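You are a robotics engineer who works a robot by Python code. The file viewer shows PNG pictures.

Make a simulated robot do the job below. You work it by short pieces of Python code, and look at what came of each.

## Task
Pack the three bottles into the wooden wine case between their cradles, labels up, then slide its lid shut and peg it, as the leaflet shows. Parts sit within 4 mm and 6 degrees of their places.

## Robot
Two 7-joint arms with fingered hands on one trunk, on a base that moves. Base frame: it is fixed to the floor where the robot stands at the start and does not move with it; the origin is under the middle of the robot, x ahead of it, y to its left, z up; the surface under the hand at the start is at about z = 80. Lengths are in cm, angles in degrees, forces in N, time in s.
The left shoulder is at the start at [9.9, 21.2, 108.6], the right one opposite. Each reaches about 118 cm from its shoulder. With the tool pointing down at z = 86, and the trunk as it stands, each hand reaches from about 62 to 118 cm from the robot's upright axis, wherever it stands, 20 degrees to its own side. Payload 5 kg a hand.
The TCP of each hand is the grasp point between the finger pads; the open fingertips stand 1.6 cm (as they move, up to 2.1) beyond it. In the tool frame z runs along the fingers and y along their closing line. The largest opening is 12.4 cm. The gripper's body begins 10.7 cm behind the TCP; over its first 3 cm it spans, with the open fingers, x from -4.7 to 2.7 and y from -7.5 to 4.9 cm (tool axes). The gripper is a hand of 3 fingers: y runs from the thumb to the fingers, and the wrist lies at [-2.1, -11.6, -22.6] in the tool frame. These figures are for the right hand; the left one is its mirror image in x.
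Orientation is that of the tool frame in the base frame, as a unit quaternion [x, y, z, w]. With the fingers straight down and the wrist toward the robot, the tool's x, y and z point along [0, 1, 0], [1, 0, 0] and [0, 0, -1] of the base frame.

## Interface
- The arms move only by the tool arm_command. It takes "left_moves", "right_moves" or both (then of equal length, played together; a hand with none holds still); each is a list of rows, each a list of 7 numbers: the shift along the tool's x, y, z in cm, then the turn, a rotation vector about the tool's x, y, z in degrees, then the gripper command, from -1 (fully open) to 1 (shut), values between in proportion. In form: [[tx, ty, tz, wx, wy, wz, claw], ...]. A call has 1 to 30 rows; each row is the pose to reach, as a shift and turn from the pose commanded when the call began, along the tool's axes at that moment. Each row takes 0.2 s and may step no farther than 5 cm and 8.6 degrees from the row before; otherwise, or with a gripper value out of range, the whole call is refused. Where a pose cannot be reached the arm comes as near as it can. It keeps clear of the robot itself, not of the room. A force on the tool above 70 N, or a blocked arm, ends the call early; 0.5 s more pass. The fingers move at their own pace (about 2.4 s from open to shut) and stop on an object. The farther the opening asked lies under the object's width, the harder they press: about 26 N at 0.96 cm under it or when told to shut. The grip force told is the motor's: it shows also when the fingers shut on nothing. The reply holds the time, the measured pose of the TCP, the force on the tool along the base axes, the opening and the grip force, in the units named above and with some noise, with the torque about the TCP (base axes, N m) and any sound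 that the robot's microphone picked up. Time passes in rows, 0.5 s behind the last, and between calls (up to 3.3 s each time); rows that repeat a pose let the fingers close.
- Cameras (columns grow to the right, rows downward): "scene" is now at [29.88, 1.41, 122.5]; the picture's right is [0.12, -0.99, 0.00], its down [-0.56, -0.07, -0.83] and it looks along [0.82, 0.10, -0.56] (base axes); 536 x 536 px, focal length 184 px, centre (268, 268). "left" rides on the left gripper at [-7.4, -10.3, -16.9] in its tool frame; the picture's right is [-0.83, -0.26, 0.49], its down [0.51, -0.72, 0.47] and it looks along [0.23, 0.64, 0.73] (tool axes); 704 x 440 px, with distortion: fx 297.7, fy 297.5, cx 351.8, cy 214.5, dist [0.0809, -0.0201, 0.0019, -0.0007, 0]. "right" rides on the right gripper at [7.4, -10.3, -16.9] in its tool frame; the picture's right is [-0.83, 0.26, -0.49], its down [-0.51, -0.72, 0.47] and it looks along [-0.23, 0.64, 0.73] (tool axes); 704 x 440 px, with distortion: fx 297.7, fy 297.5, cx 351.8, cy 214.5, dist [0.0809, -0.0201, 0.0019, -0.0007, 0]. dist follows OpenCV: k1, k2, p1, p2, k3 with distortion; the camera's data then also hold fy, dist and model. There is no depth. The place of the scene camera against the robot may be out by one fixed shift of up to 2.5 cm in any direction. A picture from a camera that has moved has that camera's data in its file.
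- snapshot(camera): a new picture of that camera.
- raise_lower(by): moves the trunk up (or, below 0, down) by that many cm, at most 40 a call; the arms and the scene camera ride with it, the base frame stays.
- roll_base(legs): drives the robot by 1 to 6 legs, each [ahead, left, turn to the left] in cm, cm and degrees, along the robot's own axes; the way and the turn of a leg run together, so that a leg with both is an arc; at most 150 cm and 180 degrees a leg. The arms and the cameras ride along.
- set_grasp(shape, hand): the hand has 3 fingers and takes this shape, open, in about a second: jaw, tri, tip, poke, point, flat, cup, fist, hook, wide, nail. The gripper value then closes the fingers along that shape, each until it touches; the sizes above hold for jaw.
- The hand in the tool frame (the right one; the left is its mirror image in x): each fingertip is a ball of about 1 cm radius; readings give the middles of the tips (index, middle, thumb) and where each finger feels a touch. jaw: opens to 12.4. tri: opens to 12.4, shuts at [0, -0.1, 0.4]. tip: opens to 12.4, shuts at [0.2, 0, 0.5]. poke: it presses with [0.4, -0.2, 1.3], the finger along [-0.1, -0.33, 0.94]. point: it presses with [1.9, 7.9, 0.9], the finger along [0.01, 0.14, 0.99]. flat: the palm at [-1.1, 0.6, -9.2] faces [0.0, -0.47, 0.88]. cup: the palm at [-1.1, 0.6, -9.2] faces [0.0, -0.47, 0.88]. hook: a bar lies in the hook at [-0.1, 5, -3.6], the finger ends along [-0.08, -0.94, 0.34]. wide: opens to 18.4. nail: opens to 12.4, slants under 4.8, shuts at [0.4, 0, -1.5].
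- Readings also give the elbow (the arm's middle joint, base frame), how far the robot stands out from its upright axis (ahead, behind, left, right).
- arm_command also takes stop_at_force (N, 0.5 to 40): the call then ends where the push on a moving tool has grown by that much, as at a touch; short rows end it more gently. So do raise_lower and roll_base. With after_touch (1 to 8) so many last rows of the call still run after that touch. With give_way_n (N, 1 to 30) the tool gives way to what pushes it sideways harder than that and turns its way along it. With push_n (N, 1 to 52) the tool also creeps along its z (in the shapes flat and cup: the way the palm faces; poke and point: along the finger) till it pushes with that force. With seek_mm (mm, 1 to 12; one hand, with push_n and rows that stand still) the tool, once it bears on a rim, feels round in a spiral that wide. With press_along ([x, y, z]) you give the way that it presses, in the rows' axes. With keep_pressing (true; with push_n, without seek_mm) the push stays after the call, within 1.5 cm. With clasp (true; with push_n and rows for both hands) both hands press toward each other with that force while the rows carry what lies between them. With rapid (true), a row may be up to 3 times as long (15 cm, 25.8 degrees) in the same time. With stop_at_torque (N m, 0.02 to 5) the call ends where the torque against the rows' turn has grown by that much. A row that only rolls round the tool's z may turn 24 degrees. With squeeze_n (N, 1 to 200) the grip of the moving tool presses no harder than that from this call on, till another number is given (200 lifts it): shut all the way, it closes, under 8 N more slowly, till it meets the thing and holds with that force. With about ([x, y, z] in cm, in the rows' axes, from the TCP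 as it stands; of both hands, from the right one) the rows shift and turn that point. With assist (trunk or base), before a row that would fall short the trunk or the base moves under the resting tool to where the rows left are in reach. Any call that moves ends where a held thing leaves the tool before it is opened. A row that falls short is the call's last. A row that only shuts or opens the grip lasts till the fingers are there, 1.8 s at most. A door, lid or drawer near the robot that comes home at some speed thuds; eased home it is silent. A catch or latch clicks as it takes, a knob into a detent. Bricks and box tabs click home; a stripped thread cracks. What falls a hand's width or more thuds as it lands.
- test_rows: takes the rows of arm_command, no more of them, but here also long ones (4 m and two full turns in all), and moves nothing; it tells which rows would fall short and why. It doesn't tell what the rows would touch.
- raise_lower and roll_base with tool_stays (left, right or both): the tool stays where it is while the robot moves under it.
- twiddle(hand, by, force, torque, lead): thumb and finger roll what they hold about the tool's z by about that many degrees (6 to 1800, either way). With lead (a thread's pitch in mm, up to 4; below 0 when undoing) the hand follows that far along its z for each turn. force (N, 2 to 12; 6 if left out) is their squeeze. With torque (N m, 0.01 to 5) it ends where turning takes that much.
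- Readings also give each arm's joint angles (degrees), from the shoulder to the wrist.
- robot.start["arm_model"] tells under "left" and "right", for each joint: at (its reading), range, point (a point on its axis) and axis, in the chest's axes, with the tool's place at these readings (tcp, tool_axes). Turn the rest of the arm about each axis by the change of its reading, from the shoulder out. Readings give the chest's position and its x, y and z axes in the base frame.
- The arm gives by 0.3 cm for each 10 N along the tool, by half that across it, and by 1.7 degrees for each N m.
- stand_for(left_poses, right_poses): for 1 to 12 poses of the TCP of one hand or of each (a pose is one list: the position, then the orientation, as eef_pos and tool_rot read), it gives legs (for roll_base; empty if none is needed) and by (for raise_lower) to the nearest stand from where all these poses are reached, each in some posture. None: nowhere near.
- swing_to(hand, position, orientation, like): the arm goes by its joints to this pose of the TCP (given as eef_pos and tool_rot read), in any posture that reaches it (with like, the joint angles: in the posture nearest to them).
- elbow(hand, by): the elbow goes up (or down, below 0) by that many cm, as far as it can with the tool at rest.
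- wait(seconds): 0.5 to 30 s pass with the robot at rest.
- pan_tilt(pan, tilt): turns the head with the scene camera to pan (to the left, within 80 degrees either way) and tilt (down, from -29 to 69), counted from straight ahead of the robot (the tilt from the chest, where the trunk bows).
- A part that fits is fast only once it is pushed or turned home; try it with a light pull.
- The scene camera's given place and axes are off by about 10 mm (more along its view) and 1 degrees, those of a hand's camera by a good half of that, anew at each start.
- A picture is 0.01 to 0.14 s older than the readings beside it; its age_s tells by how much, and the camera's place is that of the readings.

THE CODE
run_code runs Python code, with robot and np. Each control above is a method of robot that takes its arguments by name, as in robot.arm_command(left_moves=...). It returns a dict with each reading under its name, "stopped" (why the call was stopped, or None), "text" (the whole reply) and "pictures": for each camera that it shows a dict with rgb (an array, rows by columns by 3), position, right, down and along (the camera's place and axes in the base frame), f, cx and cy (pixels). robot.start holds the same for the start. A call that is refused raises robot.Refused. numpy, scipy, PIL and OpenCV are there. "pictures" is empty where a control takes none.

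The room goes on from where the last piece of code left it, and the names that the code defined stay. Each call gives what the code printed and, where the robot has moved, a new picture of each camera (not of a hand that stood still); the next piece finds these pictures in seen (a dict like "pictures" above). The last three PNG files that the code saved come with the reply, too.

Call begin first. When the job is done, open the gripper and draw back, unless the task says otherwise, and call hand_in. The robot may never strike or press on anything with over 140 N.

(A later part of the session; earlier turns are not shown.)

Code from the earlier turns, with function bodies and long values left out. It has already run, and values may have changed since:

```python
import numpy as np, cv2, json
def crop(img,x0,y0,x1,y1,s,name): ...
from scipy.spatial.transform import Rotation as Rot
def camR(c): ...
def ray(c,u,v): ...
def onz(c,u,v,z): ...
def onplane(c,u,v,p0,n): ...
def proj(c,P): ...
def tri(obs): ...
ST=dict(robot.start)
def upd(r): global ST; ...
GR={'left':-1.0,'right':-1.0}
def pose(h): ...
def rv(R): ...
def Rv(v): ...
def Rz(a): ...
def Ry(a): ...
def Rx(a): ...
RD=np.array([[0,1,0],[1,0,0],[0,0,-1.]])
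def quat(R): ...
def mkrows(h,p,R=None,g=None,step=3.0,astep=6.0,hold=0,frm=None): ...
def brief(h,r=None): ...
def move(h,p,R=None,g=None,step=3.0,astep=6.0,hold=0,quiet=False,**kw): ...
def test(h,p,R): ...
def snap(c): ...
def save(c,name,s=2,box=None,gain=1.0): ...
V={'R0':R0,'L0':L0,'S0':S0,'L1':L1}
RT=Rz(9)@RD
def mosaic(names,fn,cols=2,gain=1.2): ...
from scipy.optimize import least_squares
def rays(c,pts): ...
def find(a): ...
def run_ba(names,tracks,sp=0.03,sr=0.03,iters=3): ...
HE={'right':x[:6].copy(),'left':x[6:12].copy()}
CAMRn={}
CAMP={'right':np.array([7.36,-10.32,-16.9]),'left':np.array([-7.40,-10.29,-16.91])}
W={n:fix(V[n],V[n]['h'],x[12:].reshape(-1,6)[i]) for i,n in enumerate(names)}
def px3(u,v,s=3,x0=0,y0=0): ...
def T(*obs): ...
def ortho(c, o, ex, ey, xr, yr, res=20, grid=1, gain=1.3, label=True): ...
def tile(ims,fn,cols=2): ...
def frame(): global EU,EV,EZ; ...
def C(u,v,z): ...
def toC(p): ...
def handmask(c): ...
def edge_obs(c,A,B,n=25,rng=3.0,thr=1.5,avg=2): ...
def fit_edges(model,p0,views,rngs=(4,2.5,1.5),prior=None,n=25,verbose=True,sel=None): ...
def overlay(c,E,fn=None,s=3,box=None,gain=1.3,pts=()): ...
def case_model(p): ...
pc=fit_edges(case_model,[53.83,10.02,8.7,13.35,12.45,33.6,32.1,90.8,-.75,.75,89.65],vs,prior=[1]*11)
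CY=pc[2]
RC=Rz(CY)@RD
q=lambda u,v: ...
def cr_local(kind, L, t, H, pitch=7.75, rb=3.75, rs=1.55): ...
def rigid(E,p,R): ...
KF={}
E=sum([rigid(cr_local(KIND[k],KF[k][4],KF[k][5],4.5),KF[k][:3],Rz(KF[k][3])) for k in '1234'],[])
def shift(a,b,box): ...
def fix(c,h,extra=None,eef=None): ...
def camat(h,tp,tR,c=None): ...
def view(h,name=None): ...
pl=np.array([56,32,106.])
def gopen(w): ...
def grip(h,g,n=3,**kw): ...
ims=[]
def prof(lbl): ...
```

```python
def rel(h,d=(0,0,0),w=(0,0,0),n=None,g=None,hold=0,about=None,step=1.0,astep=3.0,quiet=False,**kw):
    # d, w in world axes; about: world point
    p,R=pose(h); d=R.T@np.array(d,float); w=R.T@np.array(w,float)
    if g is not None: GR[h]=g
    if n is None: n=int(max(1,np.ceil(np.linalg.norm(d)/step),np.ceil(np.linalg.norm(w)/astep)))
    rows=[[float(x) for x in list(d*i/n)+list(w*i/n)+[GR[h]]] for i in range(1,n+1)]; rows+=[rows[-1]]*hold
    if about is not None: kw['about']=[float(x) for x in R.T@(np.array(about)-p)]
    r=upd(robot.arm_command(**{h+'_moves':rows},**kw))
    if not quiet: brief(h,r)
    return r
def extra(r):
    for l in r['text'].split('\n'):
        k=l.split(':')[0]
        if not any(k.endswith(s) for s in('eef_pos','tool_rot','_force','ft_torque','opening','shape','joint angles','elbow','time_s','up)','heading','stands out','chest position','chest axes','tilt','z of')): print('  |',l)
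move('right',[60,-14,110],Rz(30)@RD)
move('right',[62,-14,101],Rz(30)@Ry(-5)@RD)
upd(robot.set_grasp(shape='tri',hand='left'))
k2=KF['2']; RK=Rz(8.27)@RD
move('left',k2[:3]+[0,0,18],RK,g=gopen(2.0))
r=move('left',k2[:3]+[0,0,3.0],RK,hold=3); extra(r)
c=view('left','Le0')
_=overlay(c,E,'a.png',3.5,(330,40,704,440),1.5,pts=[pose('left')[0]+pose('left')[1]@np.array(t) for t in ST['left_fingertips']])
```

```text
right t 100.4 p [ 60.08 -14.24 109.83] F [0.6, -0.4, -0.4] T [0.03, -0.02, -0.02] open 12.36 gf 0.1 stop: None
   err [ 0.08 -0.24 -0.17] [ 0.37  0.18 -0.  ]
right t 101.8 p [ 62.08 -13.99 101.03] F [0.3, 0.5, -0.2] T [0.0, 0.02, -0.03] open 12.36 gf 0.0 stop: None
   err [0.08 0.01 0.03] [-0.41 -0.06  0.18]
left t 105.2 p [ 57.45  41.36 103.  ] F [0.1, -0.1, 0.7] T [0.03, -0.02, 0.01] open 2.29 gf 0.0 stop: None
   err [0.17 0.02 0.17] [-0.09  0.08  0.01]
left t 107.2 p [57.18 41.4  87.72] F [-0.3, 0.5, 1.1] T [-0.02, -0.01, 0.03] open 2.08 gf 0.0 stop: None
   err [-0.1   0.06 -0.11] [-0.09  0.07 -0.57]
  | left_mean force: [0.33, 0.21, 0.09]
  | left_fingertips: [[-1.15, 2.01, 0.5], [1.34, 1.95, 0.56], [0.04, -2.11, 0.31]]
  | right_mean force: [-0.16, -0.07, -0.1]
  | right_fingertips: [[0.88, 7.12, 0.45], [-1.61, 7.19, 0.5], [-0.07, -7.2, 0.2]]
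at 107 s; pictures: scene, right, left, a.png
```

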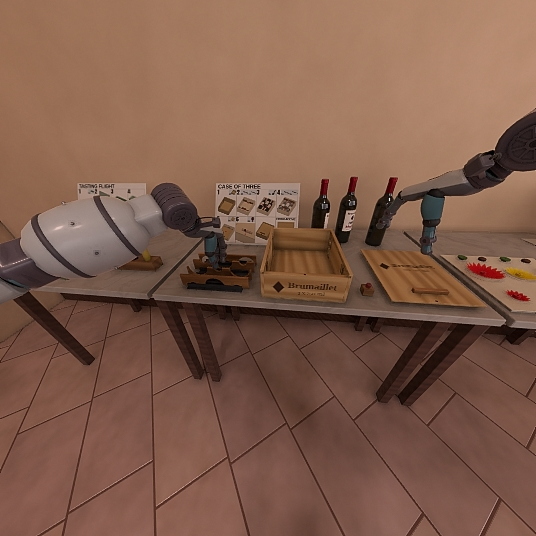

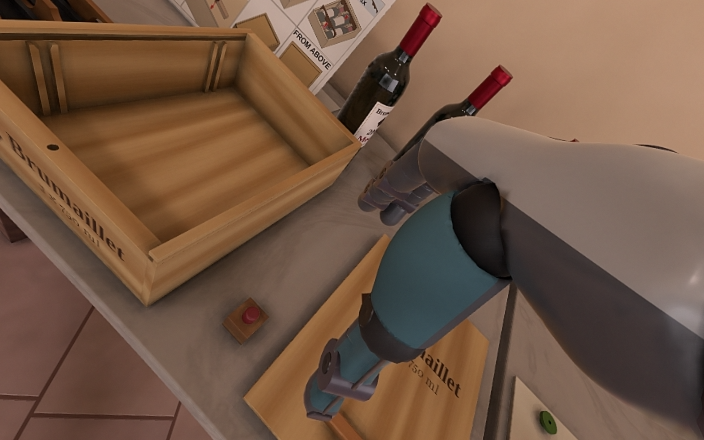

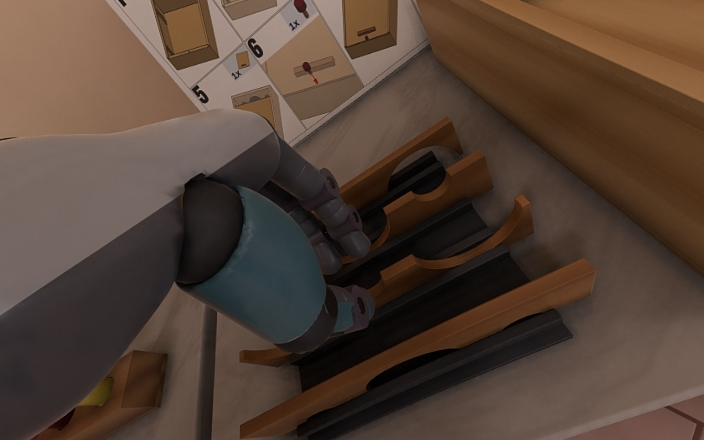

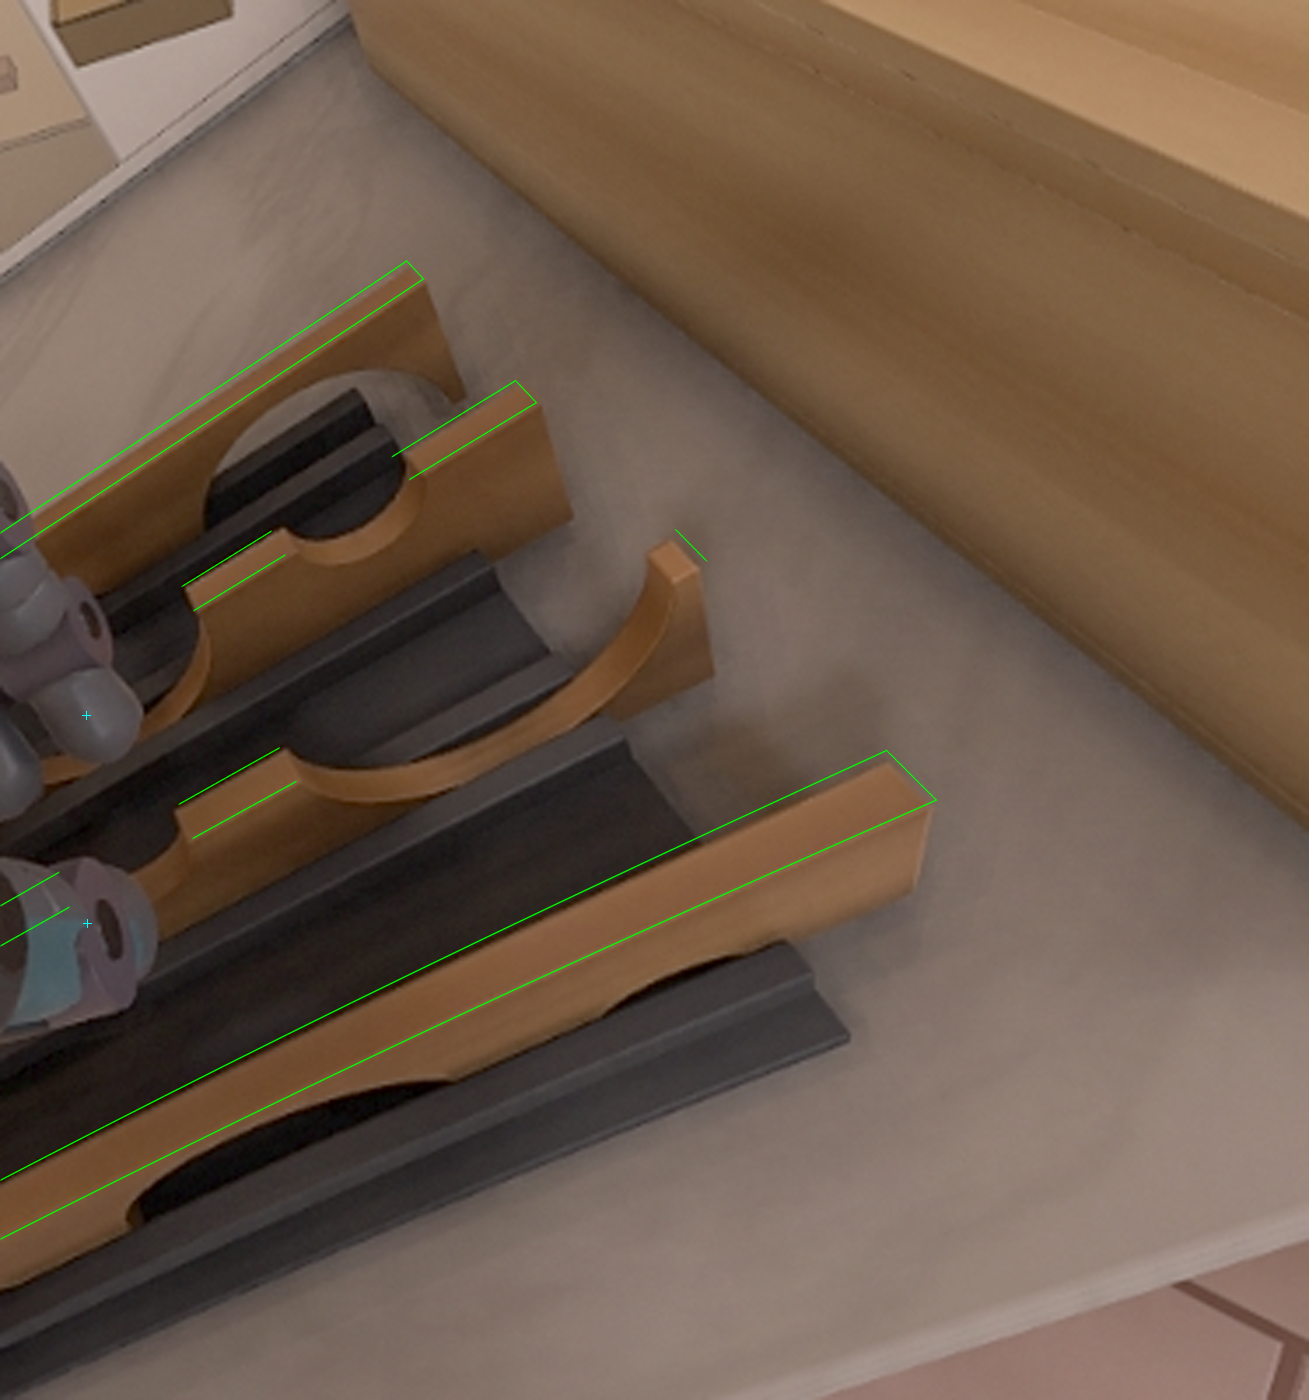

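```python
r=move('left',k2[:3]+[0,0,-1.75],RK,step=0.5,hold=2,stop_at_force=3); extra(r)
if not r['stopped']:
    r=grip('left',1,3,squeeze_n=15); brief('left',r); extra(r)
    c=view('left','Le1'); save(c,'a.png',3,(230,40,704,440),1.5)
```

```text
left t 109.8 p [57.4  41.29 82.97] F [-0.8, 0.6, 0.7] T [0.02, 0.0, 0.03] open 2.08 gf 0.1 stop: None
   err [ 0.12 -0.05 -0.11] [-0.24 -0.1   0.08]
  | left_mean force: [0.24, -0.27, 0.03]
  | left_fingertips: [[-1.15, 2.01, 0.5], [1.34, 1.95, 0.56], [0.04, -2.11, 0.31]]
  | right_mean force: [0.26, 0.17, 0.31]
  | right_fingertips: [[0.88, 7.12, 0.45], [-1.61, 7.19, 0.5], [-0.07, -7.2, 0.2]]
left t 111.5 p [57.5  41.38 83.16] F [3.7, 0.9, 2.2] T [0.05, -0.09, 0.08] open 0.63 gf 15.4 stop: None
  | left_mean force: [2.11, 0.28, 1.42]
  | left_fingertips: [[-1.19, 1.05, 0.54], [1.19, 1.31, 0.52], [-0.03, -1.15, 0.24]]
  | left_touch: [[-1.2, 0.39, 0.43], [0.62, 0.97, 1.46], [-0.01, -0.45, 0.51]]
  | right_mean force: [0.04, -0.1, 0.04]
  | right_fingertips: [[0.88, 7.12, 0.45], [-1.61, 7.19, 0.5], [-0.07, -7.2, 0.2]]
at 112 s; pictures: scene, left, a.png
```

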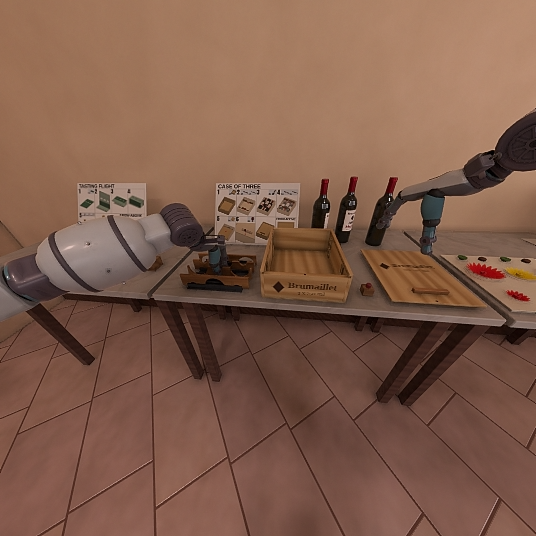

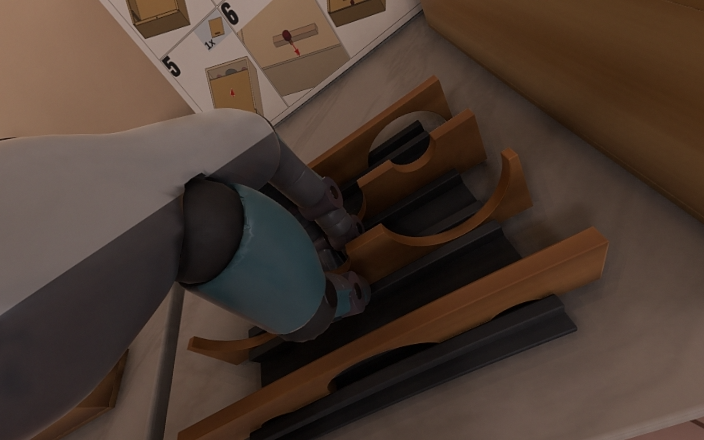

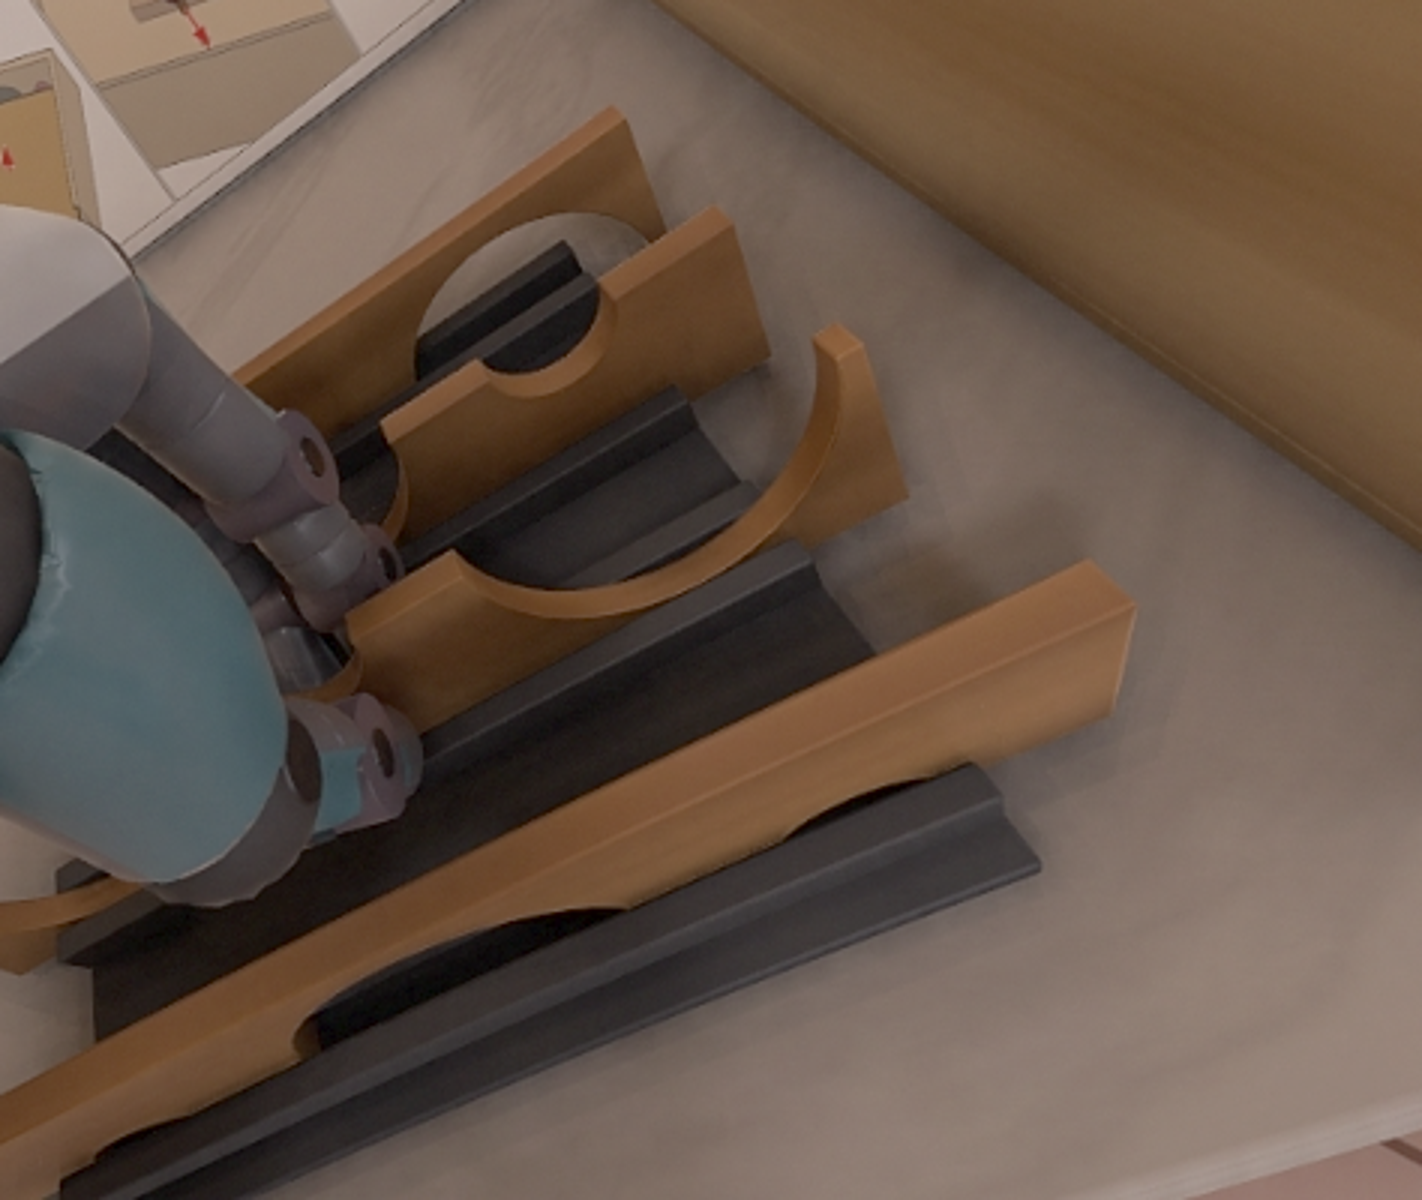

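```python
grip('left',gopen(1.9),3)
rel('left',[0,0,0.35])
r=grip('left',1,4,squeeze_n=15); brief('left',r); extra(r)
c=view('left','Le1'); save(c,'a.png',3,(230,40,704,440),1.5)
```

```text
left t 114.4 p [57.5  41.43 83.39] F [-0.6, 0.2, 0.4] T [0.01, 0.02, -0.01] open 1.78 gf 0.1 stop: None
left t 116.2 p [57.51 41.43 83.36] F [0.2, 0.2, 0.0] T [0.0, 0.0, -0.01] open 0.45 gf 14.9 stop: None
  | left_mean force: [0.03, 0.1, 0.09]
  | left_fingertips: [[-1.19, 0.99, 0.52], [1.34, 0.91, 0.48], [0.01, -1.28, 0.24]]
  | left_touch: [[-1.22, 0.35, 0.34], [1.25, 0.3, 0.43], [0.04, -0.54, 0.46]]
  | right_mean force: [-0.16, 0.02, 0.13]
  | right_fingertips: [[0.88, 7.12, 0.45], [-1.61, 7.19, 0.5], [-0.07, -7.2, 0.2]]
at 116 s; pictures: scene, a.png
```

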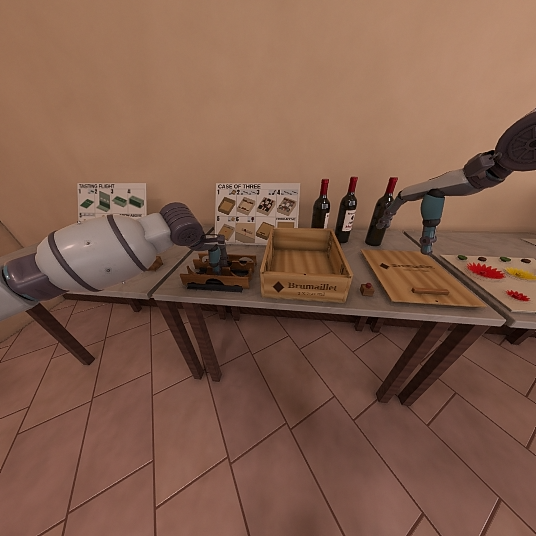

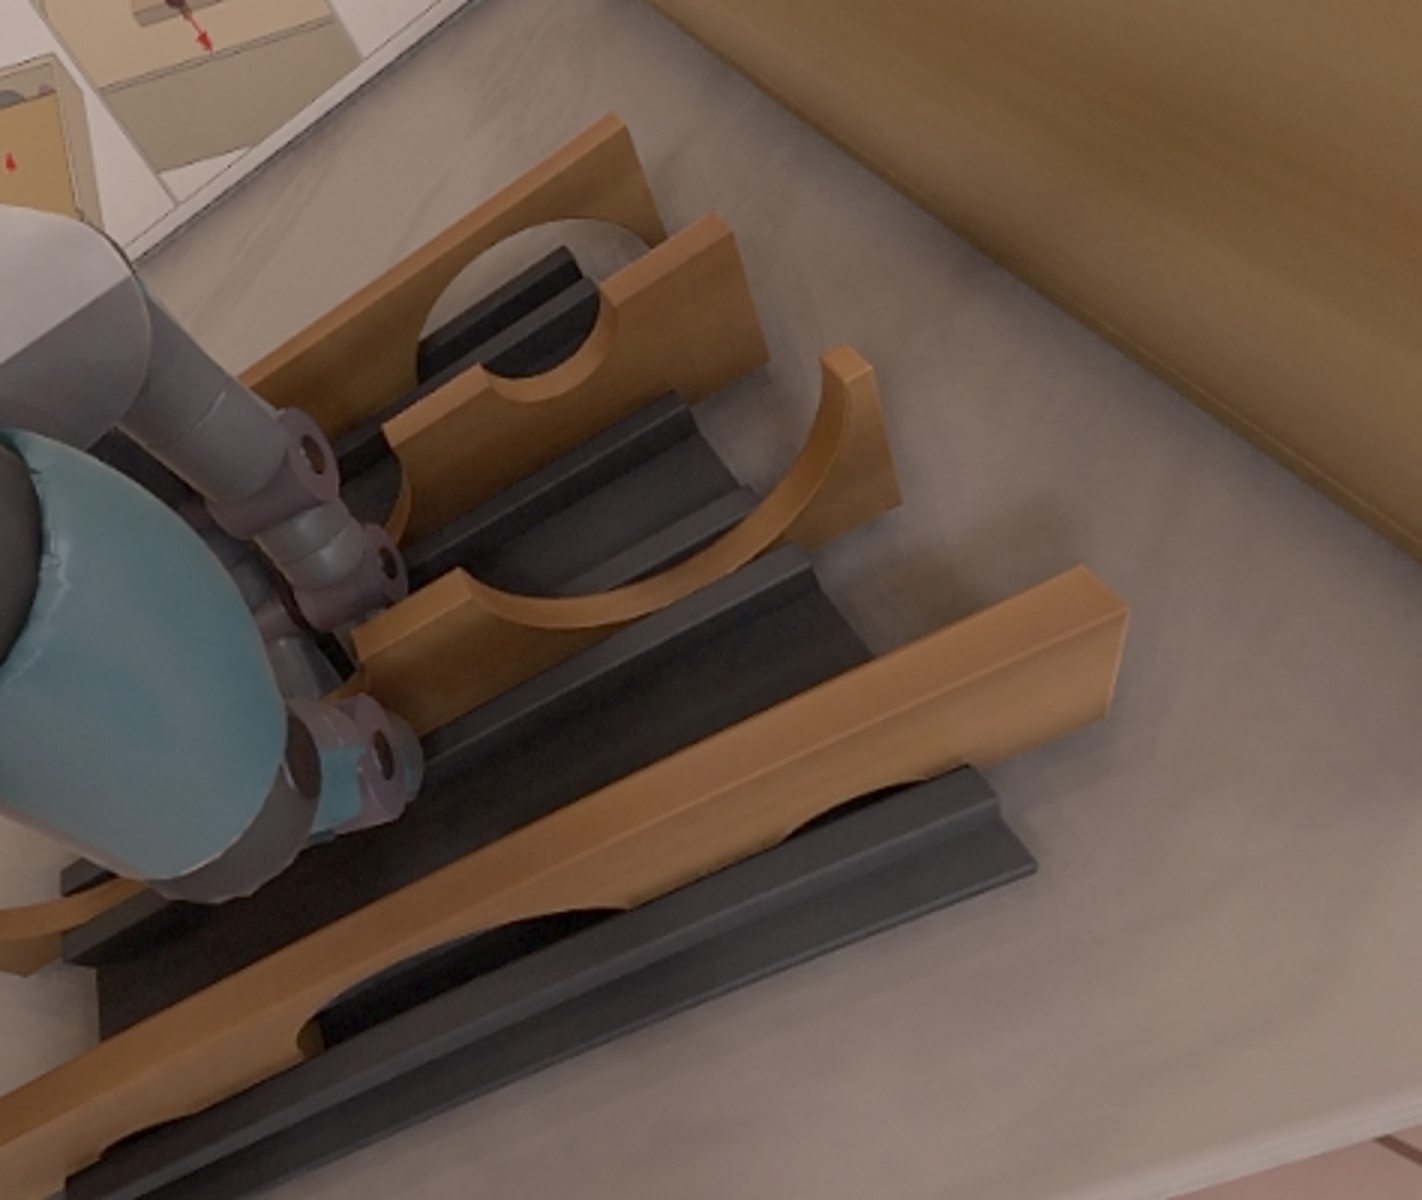

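```python
r=rel('left',[0,0,2.5],step=0.5,stop_at_force=5)
if not r['stopped']:
    r=rel('left',[0,0,12],step=2); extra(r)
    move('left',C(5.93,0,98),RC,step=2)
    r=move('left',C(5.93,0,95),RC,hold=3); extra(r)
    cl=view('left','Le2'); cr=view('right','Re2')
    save(cl,'a.png',3,(150,100,704,440),1.5); save(cr,'b.png',3,(0,0,400,330),1.5)
```

```text
left t 117.9 p [57.42 41.43 85.97] F [0.3, -0.4, 0.1] T [0.0, 0.03, 0.02] open 0.45 gf 15.0 stop: None
left t 119.6 p [57.32 41.33 97.92] F [-0.1, -0.7, 0.3] T [0.0, -0.02, 0.04] open 0.45 gf 15.0 stop: None
  | left_fingertips: [[-1.19, 0.99, 0.52], [1.34, 0.91, 0.48], [0.01, -1.28, 0.24]]
  | left_touch: [[-1.15, 0.35, 0.43], [1.29, 0.25, 0.34], [-0.02, -0.48, 0.41]]
  | right_fingertips: [[0.88, 7.12, 0.45], [-1.61, 7.19, 0.5], [-0.07, -7.2, 0.2]]
left t 123.2 p [59.76 10.89 98.  ] F [-0.5, -0.3, 0.0] T [0.01, -0.01, 0.02] open 0.49 gf 14.6 stop: None
   err [ 0.09 -0.05  0.  ] [0.16 0.01 0.03]
left t 124.2 p [59.56 10.88 94.92] F [0.3, 0.4, -0.4] T [0.02, 0.02, 0.03] open 0.49 gf 15.0 stop: None
   err [-0.11 -0.06 -0.08] [0.   0.   0.03]
  | left_mean force: [0.2, -0.19, -0.49]
  | left_fingertips: [[-1.2, 1.01, 0.41], [1.34, 0.91, 0.48], [0.01, -1.28, 0.24]]
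  | left_touch: [[-1.2, 0.36, 0.35], [1.21, 0.28, 0.42], [0.0, -0.47, 0.32]]
  | right_mean force: [0.33, 0.14, 0.04]
  | right_fingertips: [[0.88, 7.12, 0.45], [-1.61, 7.19, 0.5], [-0.07, -7.2, 0.2]]
at 124 s; pictures: scene, left, a.png, b.png
```

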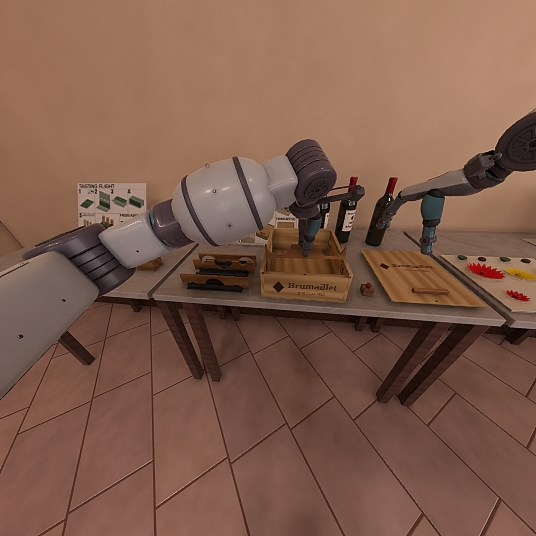

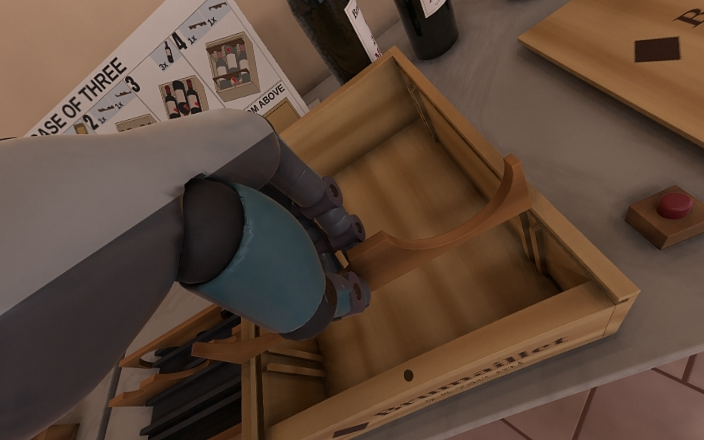

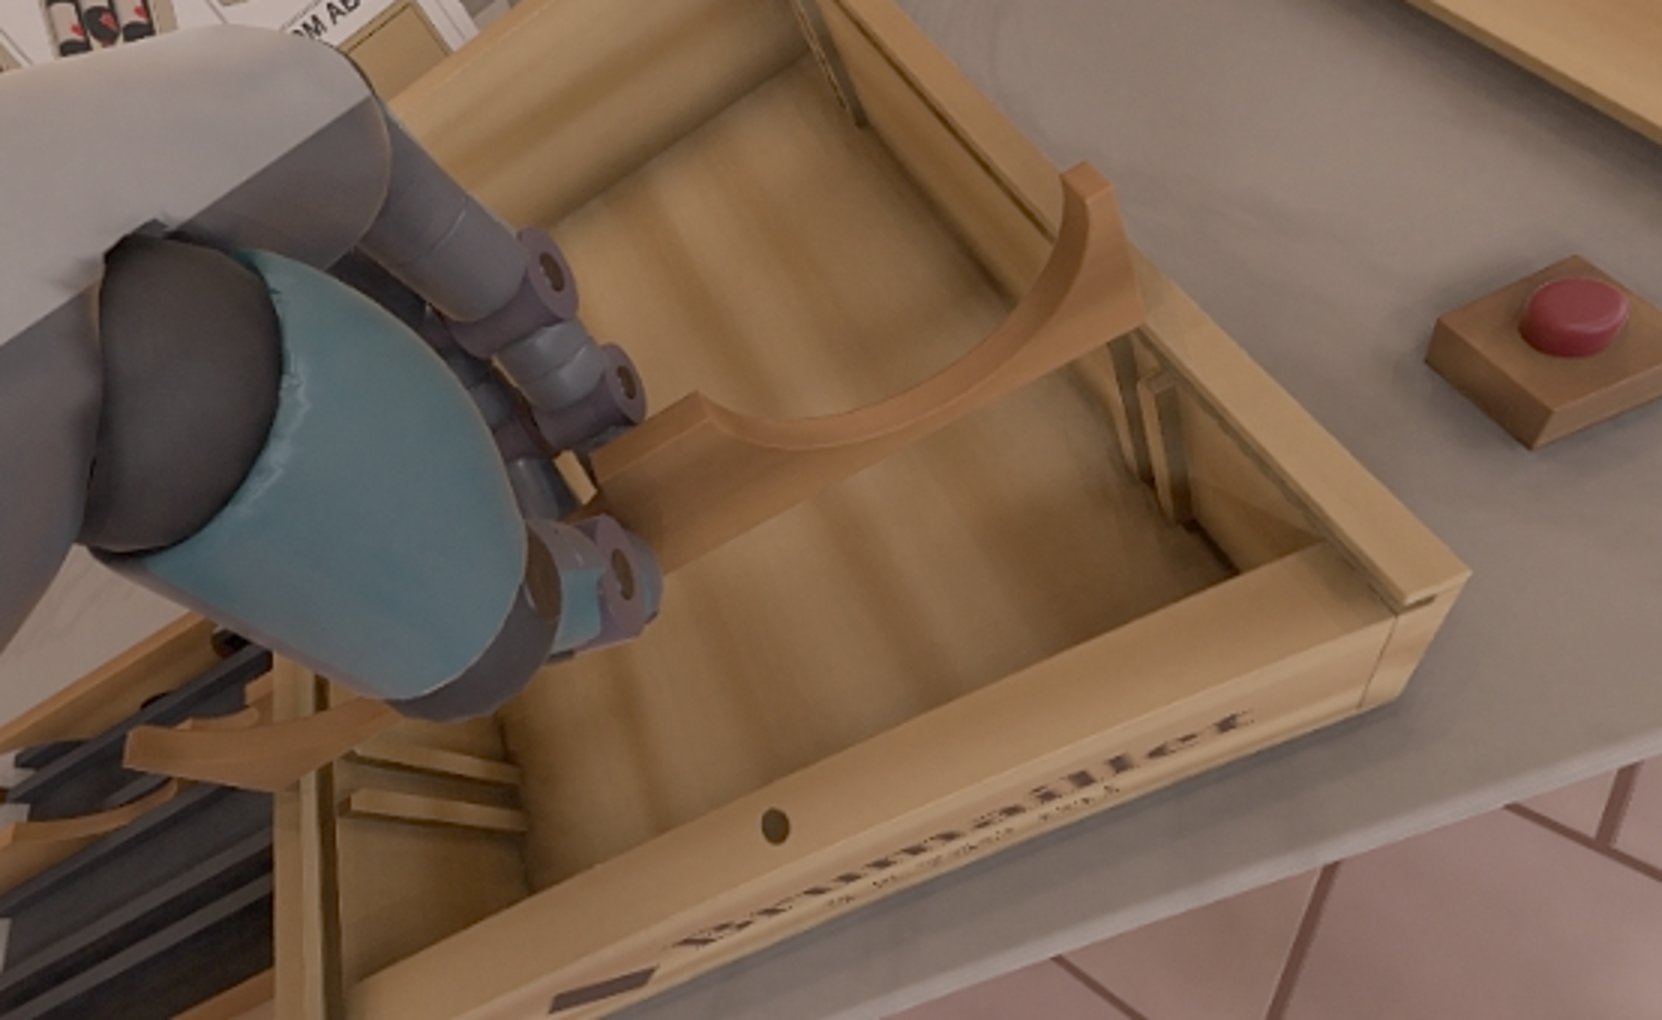

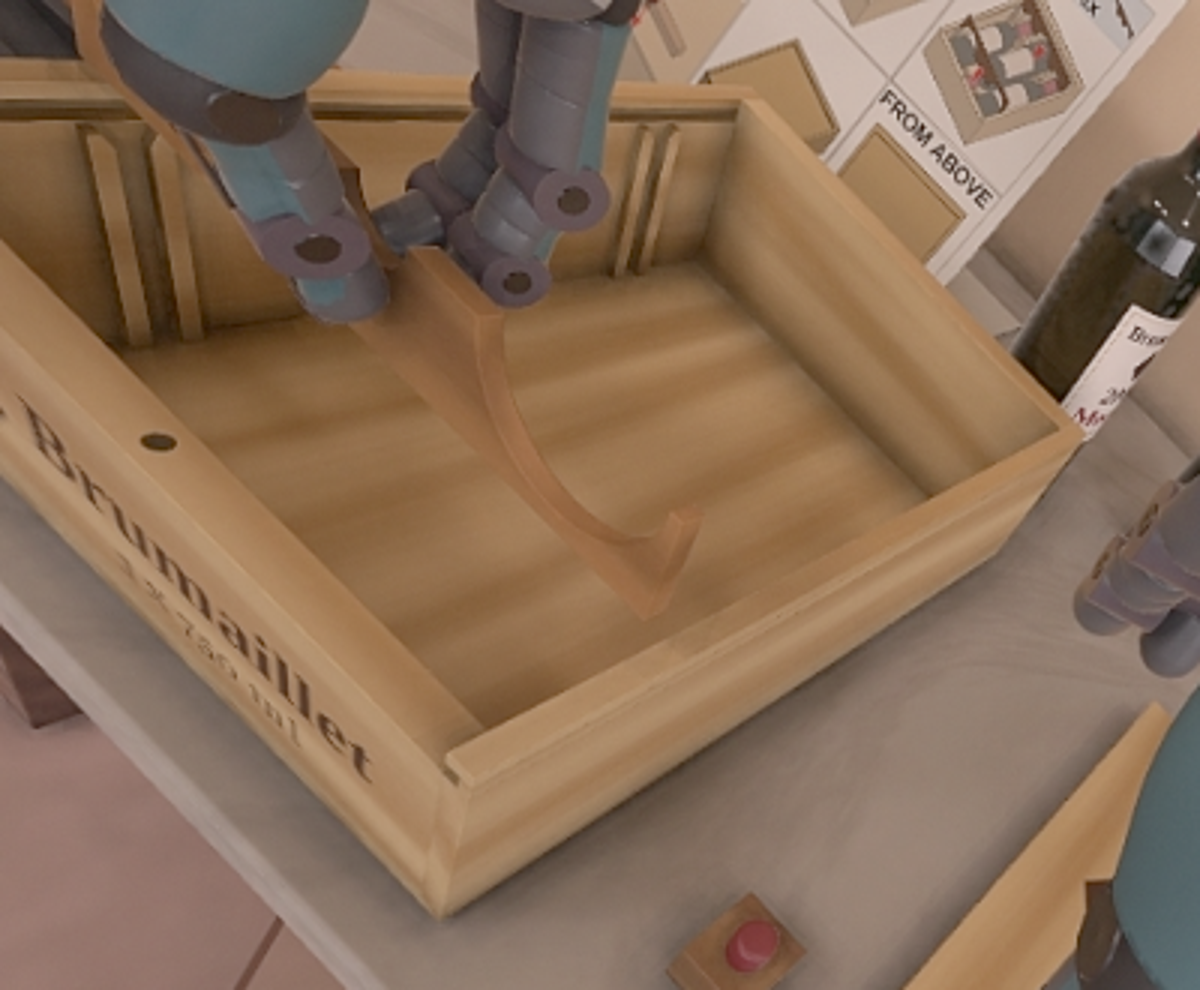

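```python
def campert(c,d):
    c2=dict(c); R=camR(c); c2['position']=c['position']+d[:3]; c2['right'],c2['down'],c2['along']=(Rv(d[3:])@R).T
    c2['tp']=c2['position']+Rv(d[3:])@(c['tp']-c['position']); c2['tR']=Rv(d[3:])@c['tR']
    return c2
def cleat_edges():
    E=[]
    for s in(1,-1):
        for uc in(5.93,26.8):
            for du in(-1.1,-0.45,0.45,1.1): E.append((C(uc+du,s*11.85,81.2),C(uc+du,s*11.85,89.2)))
    return E
def refine_cam(c,E,rngs=(3,2,1.5),sp=0.12,sr=0.12,n=30):
    d=np.zeros(6)
    for rng in rngs:
        cc=campert(c,d); obs=[]
        for A,B in E:
            o=edge_obs(cc,A,B,n,rng,thr=2)
            if len(o)>=3: obs.append((A+(B-A)*np.array([a[0] for a in o])[:,None],np.array([a[1] for a in o]),np.array([a[2] for a in o])))
        Pw,uv,nr=[np.vstack([o[i] for o in obs]) for i in range(3)]
        def f(q):
            e=np.sum((proj(campert(c,q),Pw)-uv)*nr,1)
            e=np.sign(e)*0.5*np.sqrt(np.log1p((e/0.5)**2))
            return np.r_[e/1.0,q[:3]/sp,q[3:]/sr]
        res=least_squares(f,d); d=res.x
    print('cam refine',d,len(Pw),'med',np.median(np.abs(res.fun[:-6])).round(2))
    return campert(c,d)
CL,CT,CH=24.47,0.8,4.47
def cradle_wire(kind,upper=False):
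    # local: x across (front -), y along (left +), z up, top edge z=0
    h=CL/2; t=CT/2
    notches=[(-8,3.75),(0,1.55),(8,3.75)] if kind=='LSL' else [(-8,1.55),(0,3.75),(8,1.55)]
    zn,zf,s=(-CH,0,1) if upper else (0,-CH,-1)
    E=[]; ys=[-h]
    for yc,r in notches: ys+=[yc-r,yc+r]
    ys+=[h]
    for x_ in(-t,t):
        top=(x_>0)
        if not(top and not upper): E.append(((x_,-h,zf),(x_,0,zf))); E.append(((x_,0,zf),(x_,h,zf)))
        if not(top and upper):
            for i in range(0,8,2): E.append(((x_,ys[i],zn),(x_,ys[i+1],zn)))
            for yc,r in notches:
                a=np.linspace(0,np.pi,13 if r>2 else 7)
                for i in range(len(a)-1): E.append(((x_,yc+r*np.cos(a[i]),zn+s*r*np.sin(a[i])),(x_,yc+r*np.cos(a[i+1]),zn+s*r*np.sin(a[i+1]))))
    for y in(-h,h): E.append(((-t,y,0),(-t,y,-CH))); E.append(((-t,y,0),(t,y,0)))
    return [(np.array(a,float),np.array(b,float)) for a,b in E]
def fit_pts(obs,p0,R0_,sp=0.5,sr=3):
    def f(q):
        R=Rv(q[3:])@R0_; e=[proj(c,p0+q[:3]+R@np.array(l))-np.array(uv) for c,l,uv in obs]
        return np.r_[np.concatenate(e)/0.5,q[:3]/sp,q[3:]/sr]
    res=least_squares(f,np.zeros(6)); print('pts resid',np.round(res.fun[:-6]*0.5,1))
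    return p0+res.x[:3],Rv(res.x[3:])@R0_
def report(p,R,uc):
    h=CL/2
    print('centre',toC(p),'rot(case axes)',rv(Rz(CY).T@R))
    for nm,l in(('Lbot',(0,h,-CH)),('Rbot',(0,-h,-CH))): print(' ',nm,toC(p+R@np.array(l))-[uc,0,0])
CE=case_model(pc)
cl2=refine_cam(cl,CE+cleat_edges()); cr2=refine_cam(cr,CE+cleat_edges()[:8])
h=CL/2;t=CT/2
ql=lambda u,v:px3(u,v,3,150,100); qr=lambda u,v:px3(u,v,3)
obs=[(cl2,(-t,-h,0),ql(1112,185)),(cl2,(t,-h,0),ql(1085,161)),(cl2,(-t,-h,-CH),ql(1145,320)),(cl2,(-t,h,0),ql(124,767)),(cl2,(-t,h,-CH),ql(277,793)),(cl2,(t,-4.25,0),ql(698,391)),
     (cr2,(-t,-h,-CH),qr(645,618)),(cr2,(t,-h,0),qr(703,516)),(cr2,(t,-4.25,0),qr(504,315))]
pk,Rk=fit_pts(obs,cl2['tp']+[0,0,1.5],Rz(CY)); report(pk,Rk,5.93)
Wk=cradle_wire('LSL')
overlay(cl2,rigid(Wk,pk,Rk)+CE+cleat_edges(),'a.png',3,(150,100,704,440),1.5); _=overlay(cr2,rigid(Wk,pk,Rk)+CE,'b.png',3,(0,0,400,330),1.5)
```

```text
cam refine [-0.03 -0.03  0.02 -0.01  0.04 -0.06] 368 med 0.21
cam refine [-0.08 -0.01  0.07 -0.04  0.01 -0.11] 423 med 0.14
pts resid [ 0.1  0.6 -0.3 -0.4  0.1 -0.3  0.4  0.6 -0.5 -0.4 -0.  -0.6 -0.7  0.5  0.2 -0.3  0.   0.2]
centre [ 5.77  0.28 96.6 ] rot(case axes) [-1.46  2.21 -0.66]
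  Lbot [-0.2  12.4  91.82]
  Rbot [ -0.47 -12.06  92.45]
at 124 s; pictures: a.png, b.png
```

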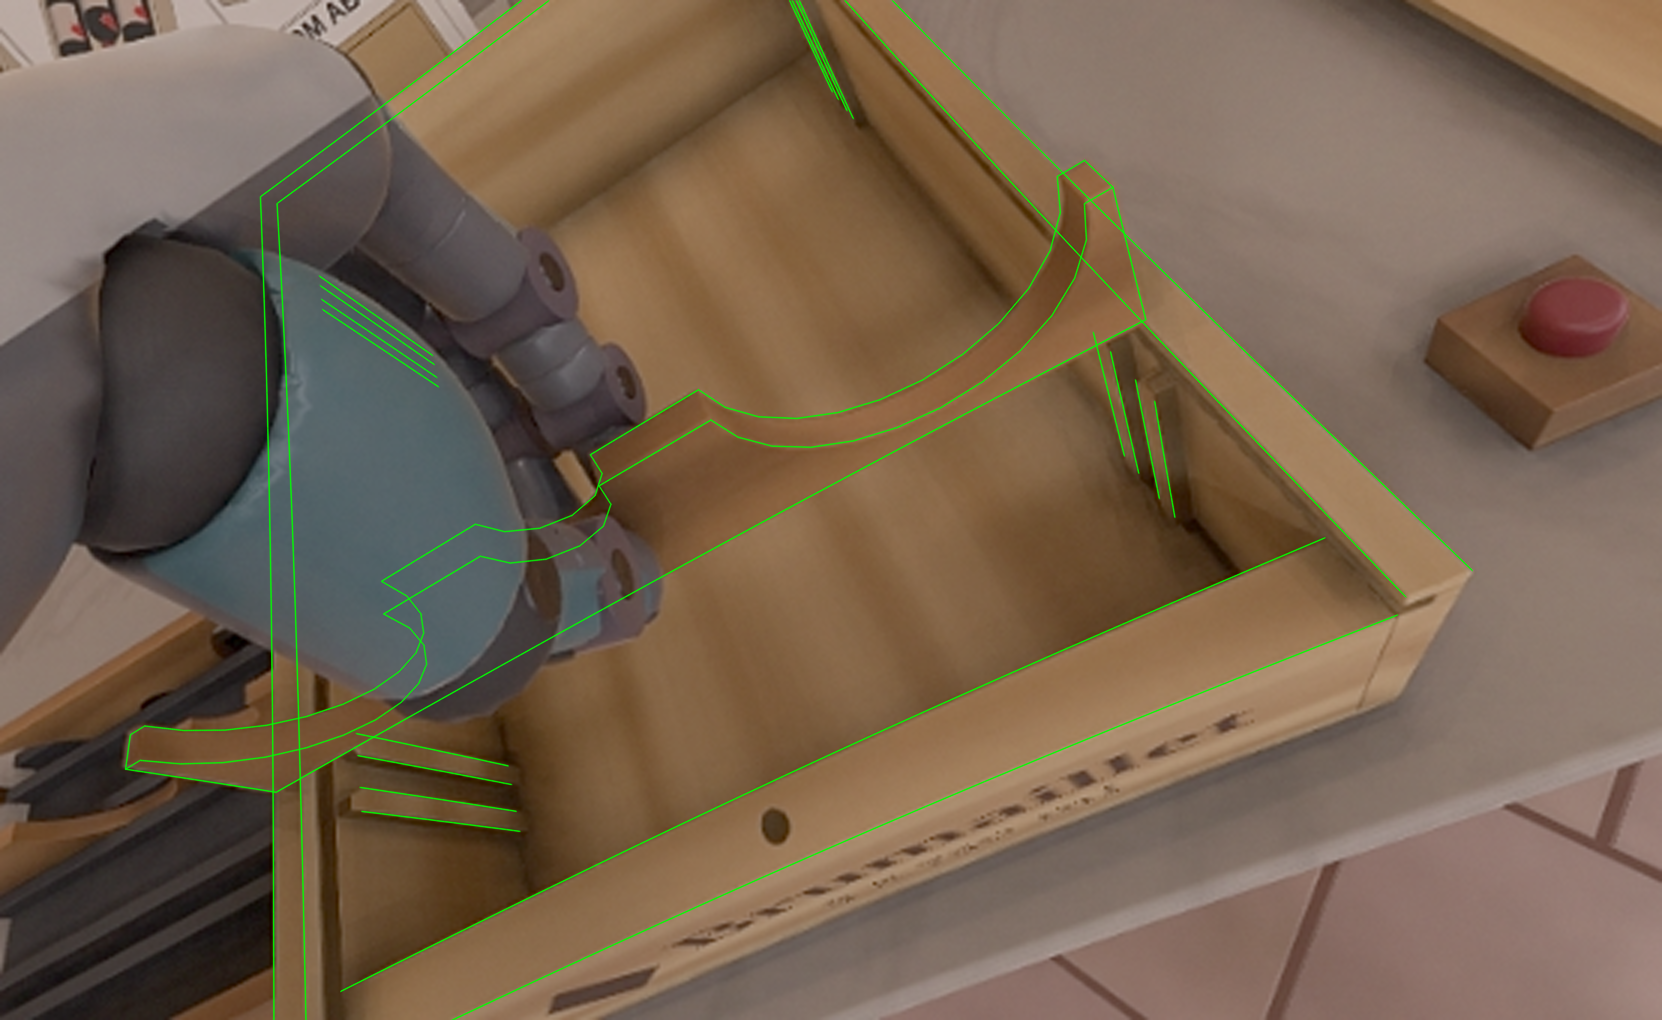

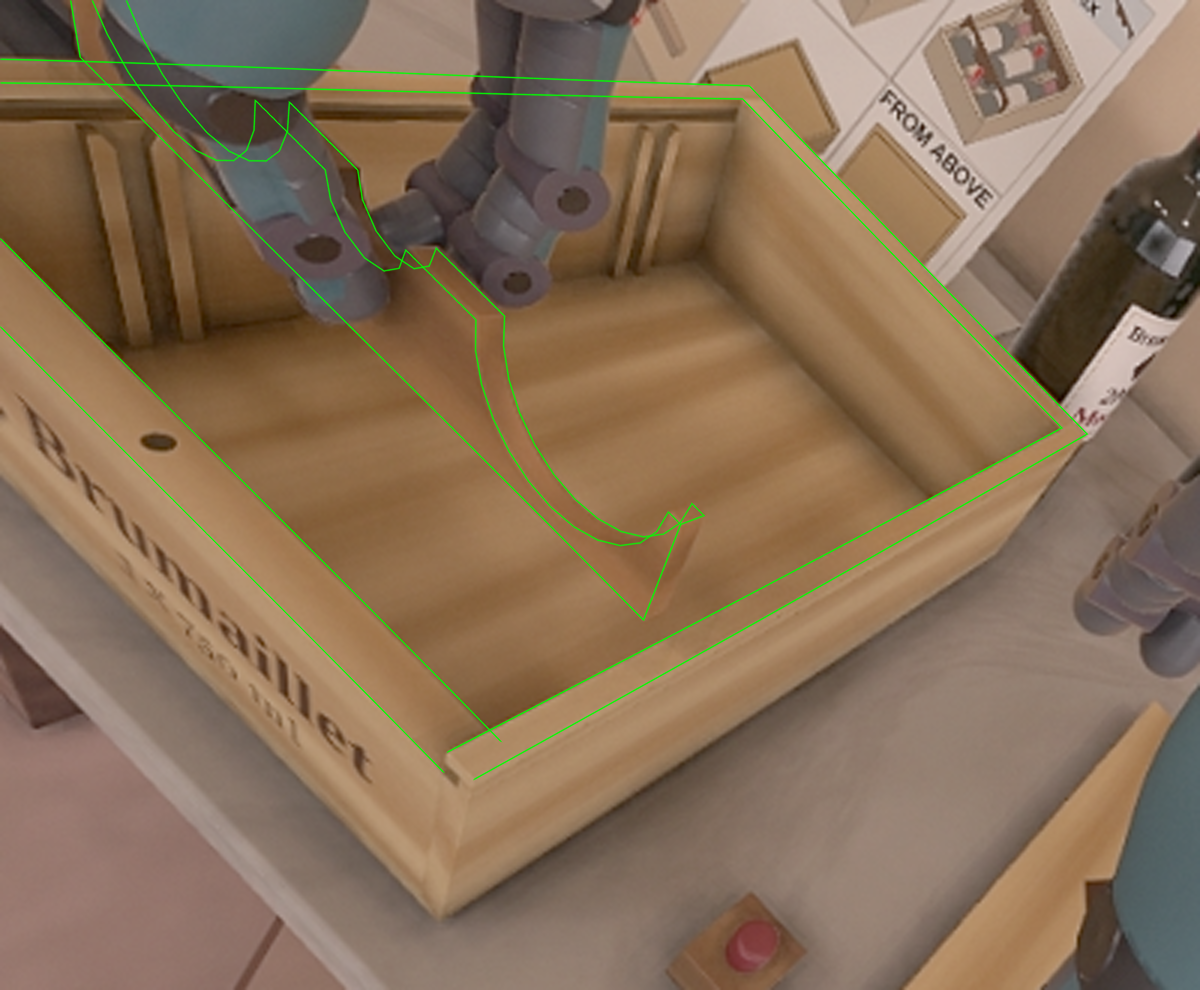

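```python
HELD=dict(p=cl2['tR'].T@(pk-cl2['tp']),R=cl2['tR'].T@Rk); print(HELD['p'],rv(HELD['R']@RD.T))
def held(c): return c['tp']+c['tR']@HELD['p'],c['tR']@HELD['R']
def servo(h,pt,Rt,Eref,n=2,tol=(0.05,0.2),uc=None,**kw):
    for i in range(n+1):
        c=refine_cam(view(h),Eref); p,R=held(c); d=pt-p; w=rv(Rt@R.T)
        print(' off',Rz(CY).T@-d,Rz(CY).T@-w)
        if i==n or (np.abs(d[:2]).max()<tol[0] and abs(d[2])<0.15 and np.abs(w).max()<tol[1]): break
        r=rel(h,d,w,about=p+(pose(h)[0]-c['tp']),hold=2,step=0.7,astep=1.5,**kw)
        if r['stopped']: break
    return c
CEC=CE+cleat_edges()
c=servo('left',C(5.93,0,91.5+CH),Rz(CY),CEC,3)
pk,Rk=held(c); report(pk,Rk,5.93)
_=overlay(c,rigid(Wk,pk,Rk)+CEC,'a.png',3,(150,100,704,440),1.5)
```

```text
[ 0.34 -0.08 -1.61] [ 2.19 -1.47  0.55]
cam refine [-0.04 -0.02  0.03 -0.02  0.03 -0.08] 370 med 0.21
 off [-0.17  0.29  0.63] [-1.47  2.21 -0.69]
left t 125.1 p [60.03 10.65 94.41] F [0.3, 0.5, -0.1] T [0.0, 0.03, 0.0] open 0.49 gf 15.6 stop: None
cam refine [-0.1  -0.   -0.01  0.03 -0.03  0.01] 378 med 0.17
 off [ 0.03 -0.05  0.07] [-0.46  0.22  0.07]
left t 125.9 p [60.01 10.81 94.19] F [-0.1, 0.2, -1.1] T [0.0, 0.01, -0.01] open 0.49 gf 15.1 stop: None
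cam refine [-0.08  0.    0.03 -0.02  0.01 -0.06] 372 med 0.17
 off [ 0.03  0.03 -0.09] [ 0.14 -0.25  0.06]
left t 126.5 p [59.92 10.76 94.45] F [0.5, -0.5, 0.0] T [0.01, -0.01, -0.02] open 0.49 gf 14.7 stop: None
cam refine [-0.09 -0.04  0.05 -0.04  0.03  0.01] 368 med 0.18
 off [-0.03  0.04  0.08] [0.1  0.23 0.08]
centre [ 5.9   0.04 96.05] rot(case axes) [0.1  0.23 0.08]
  Lbot [-0.06 12.28 91.6 ]
  Rbot [ -0.03 -12.19  91.56]
at 127 s; pictures: scene, left, a.png
```

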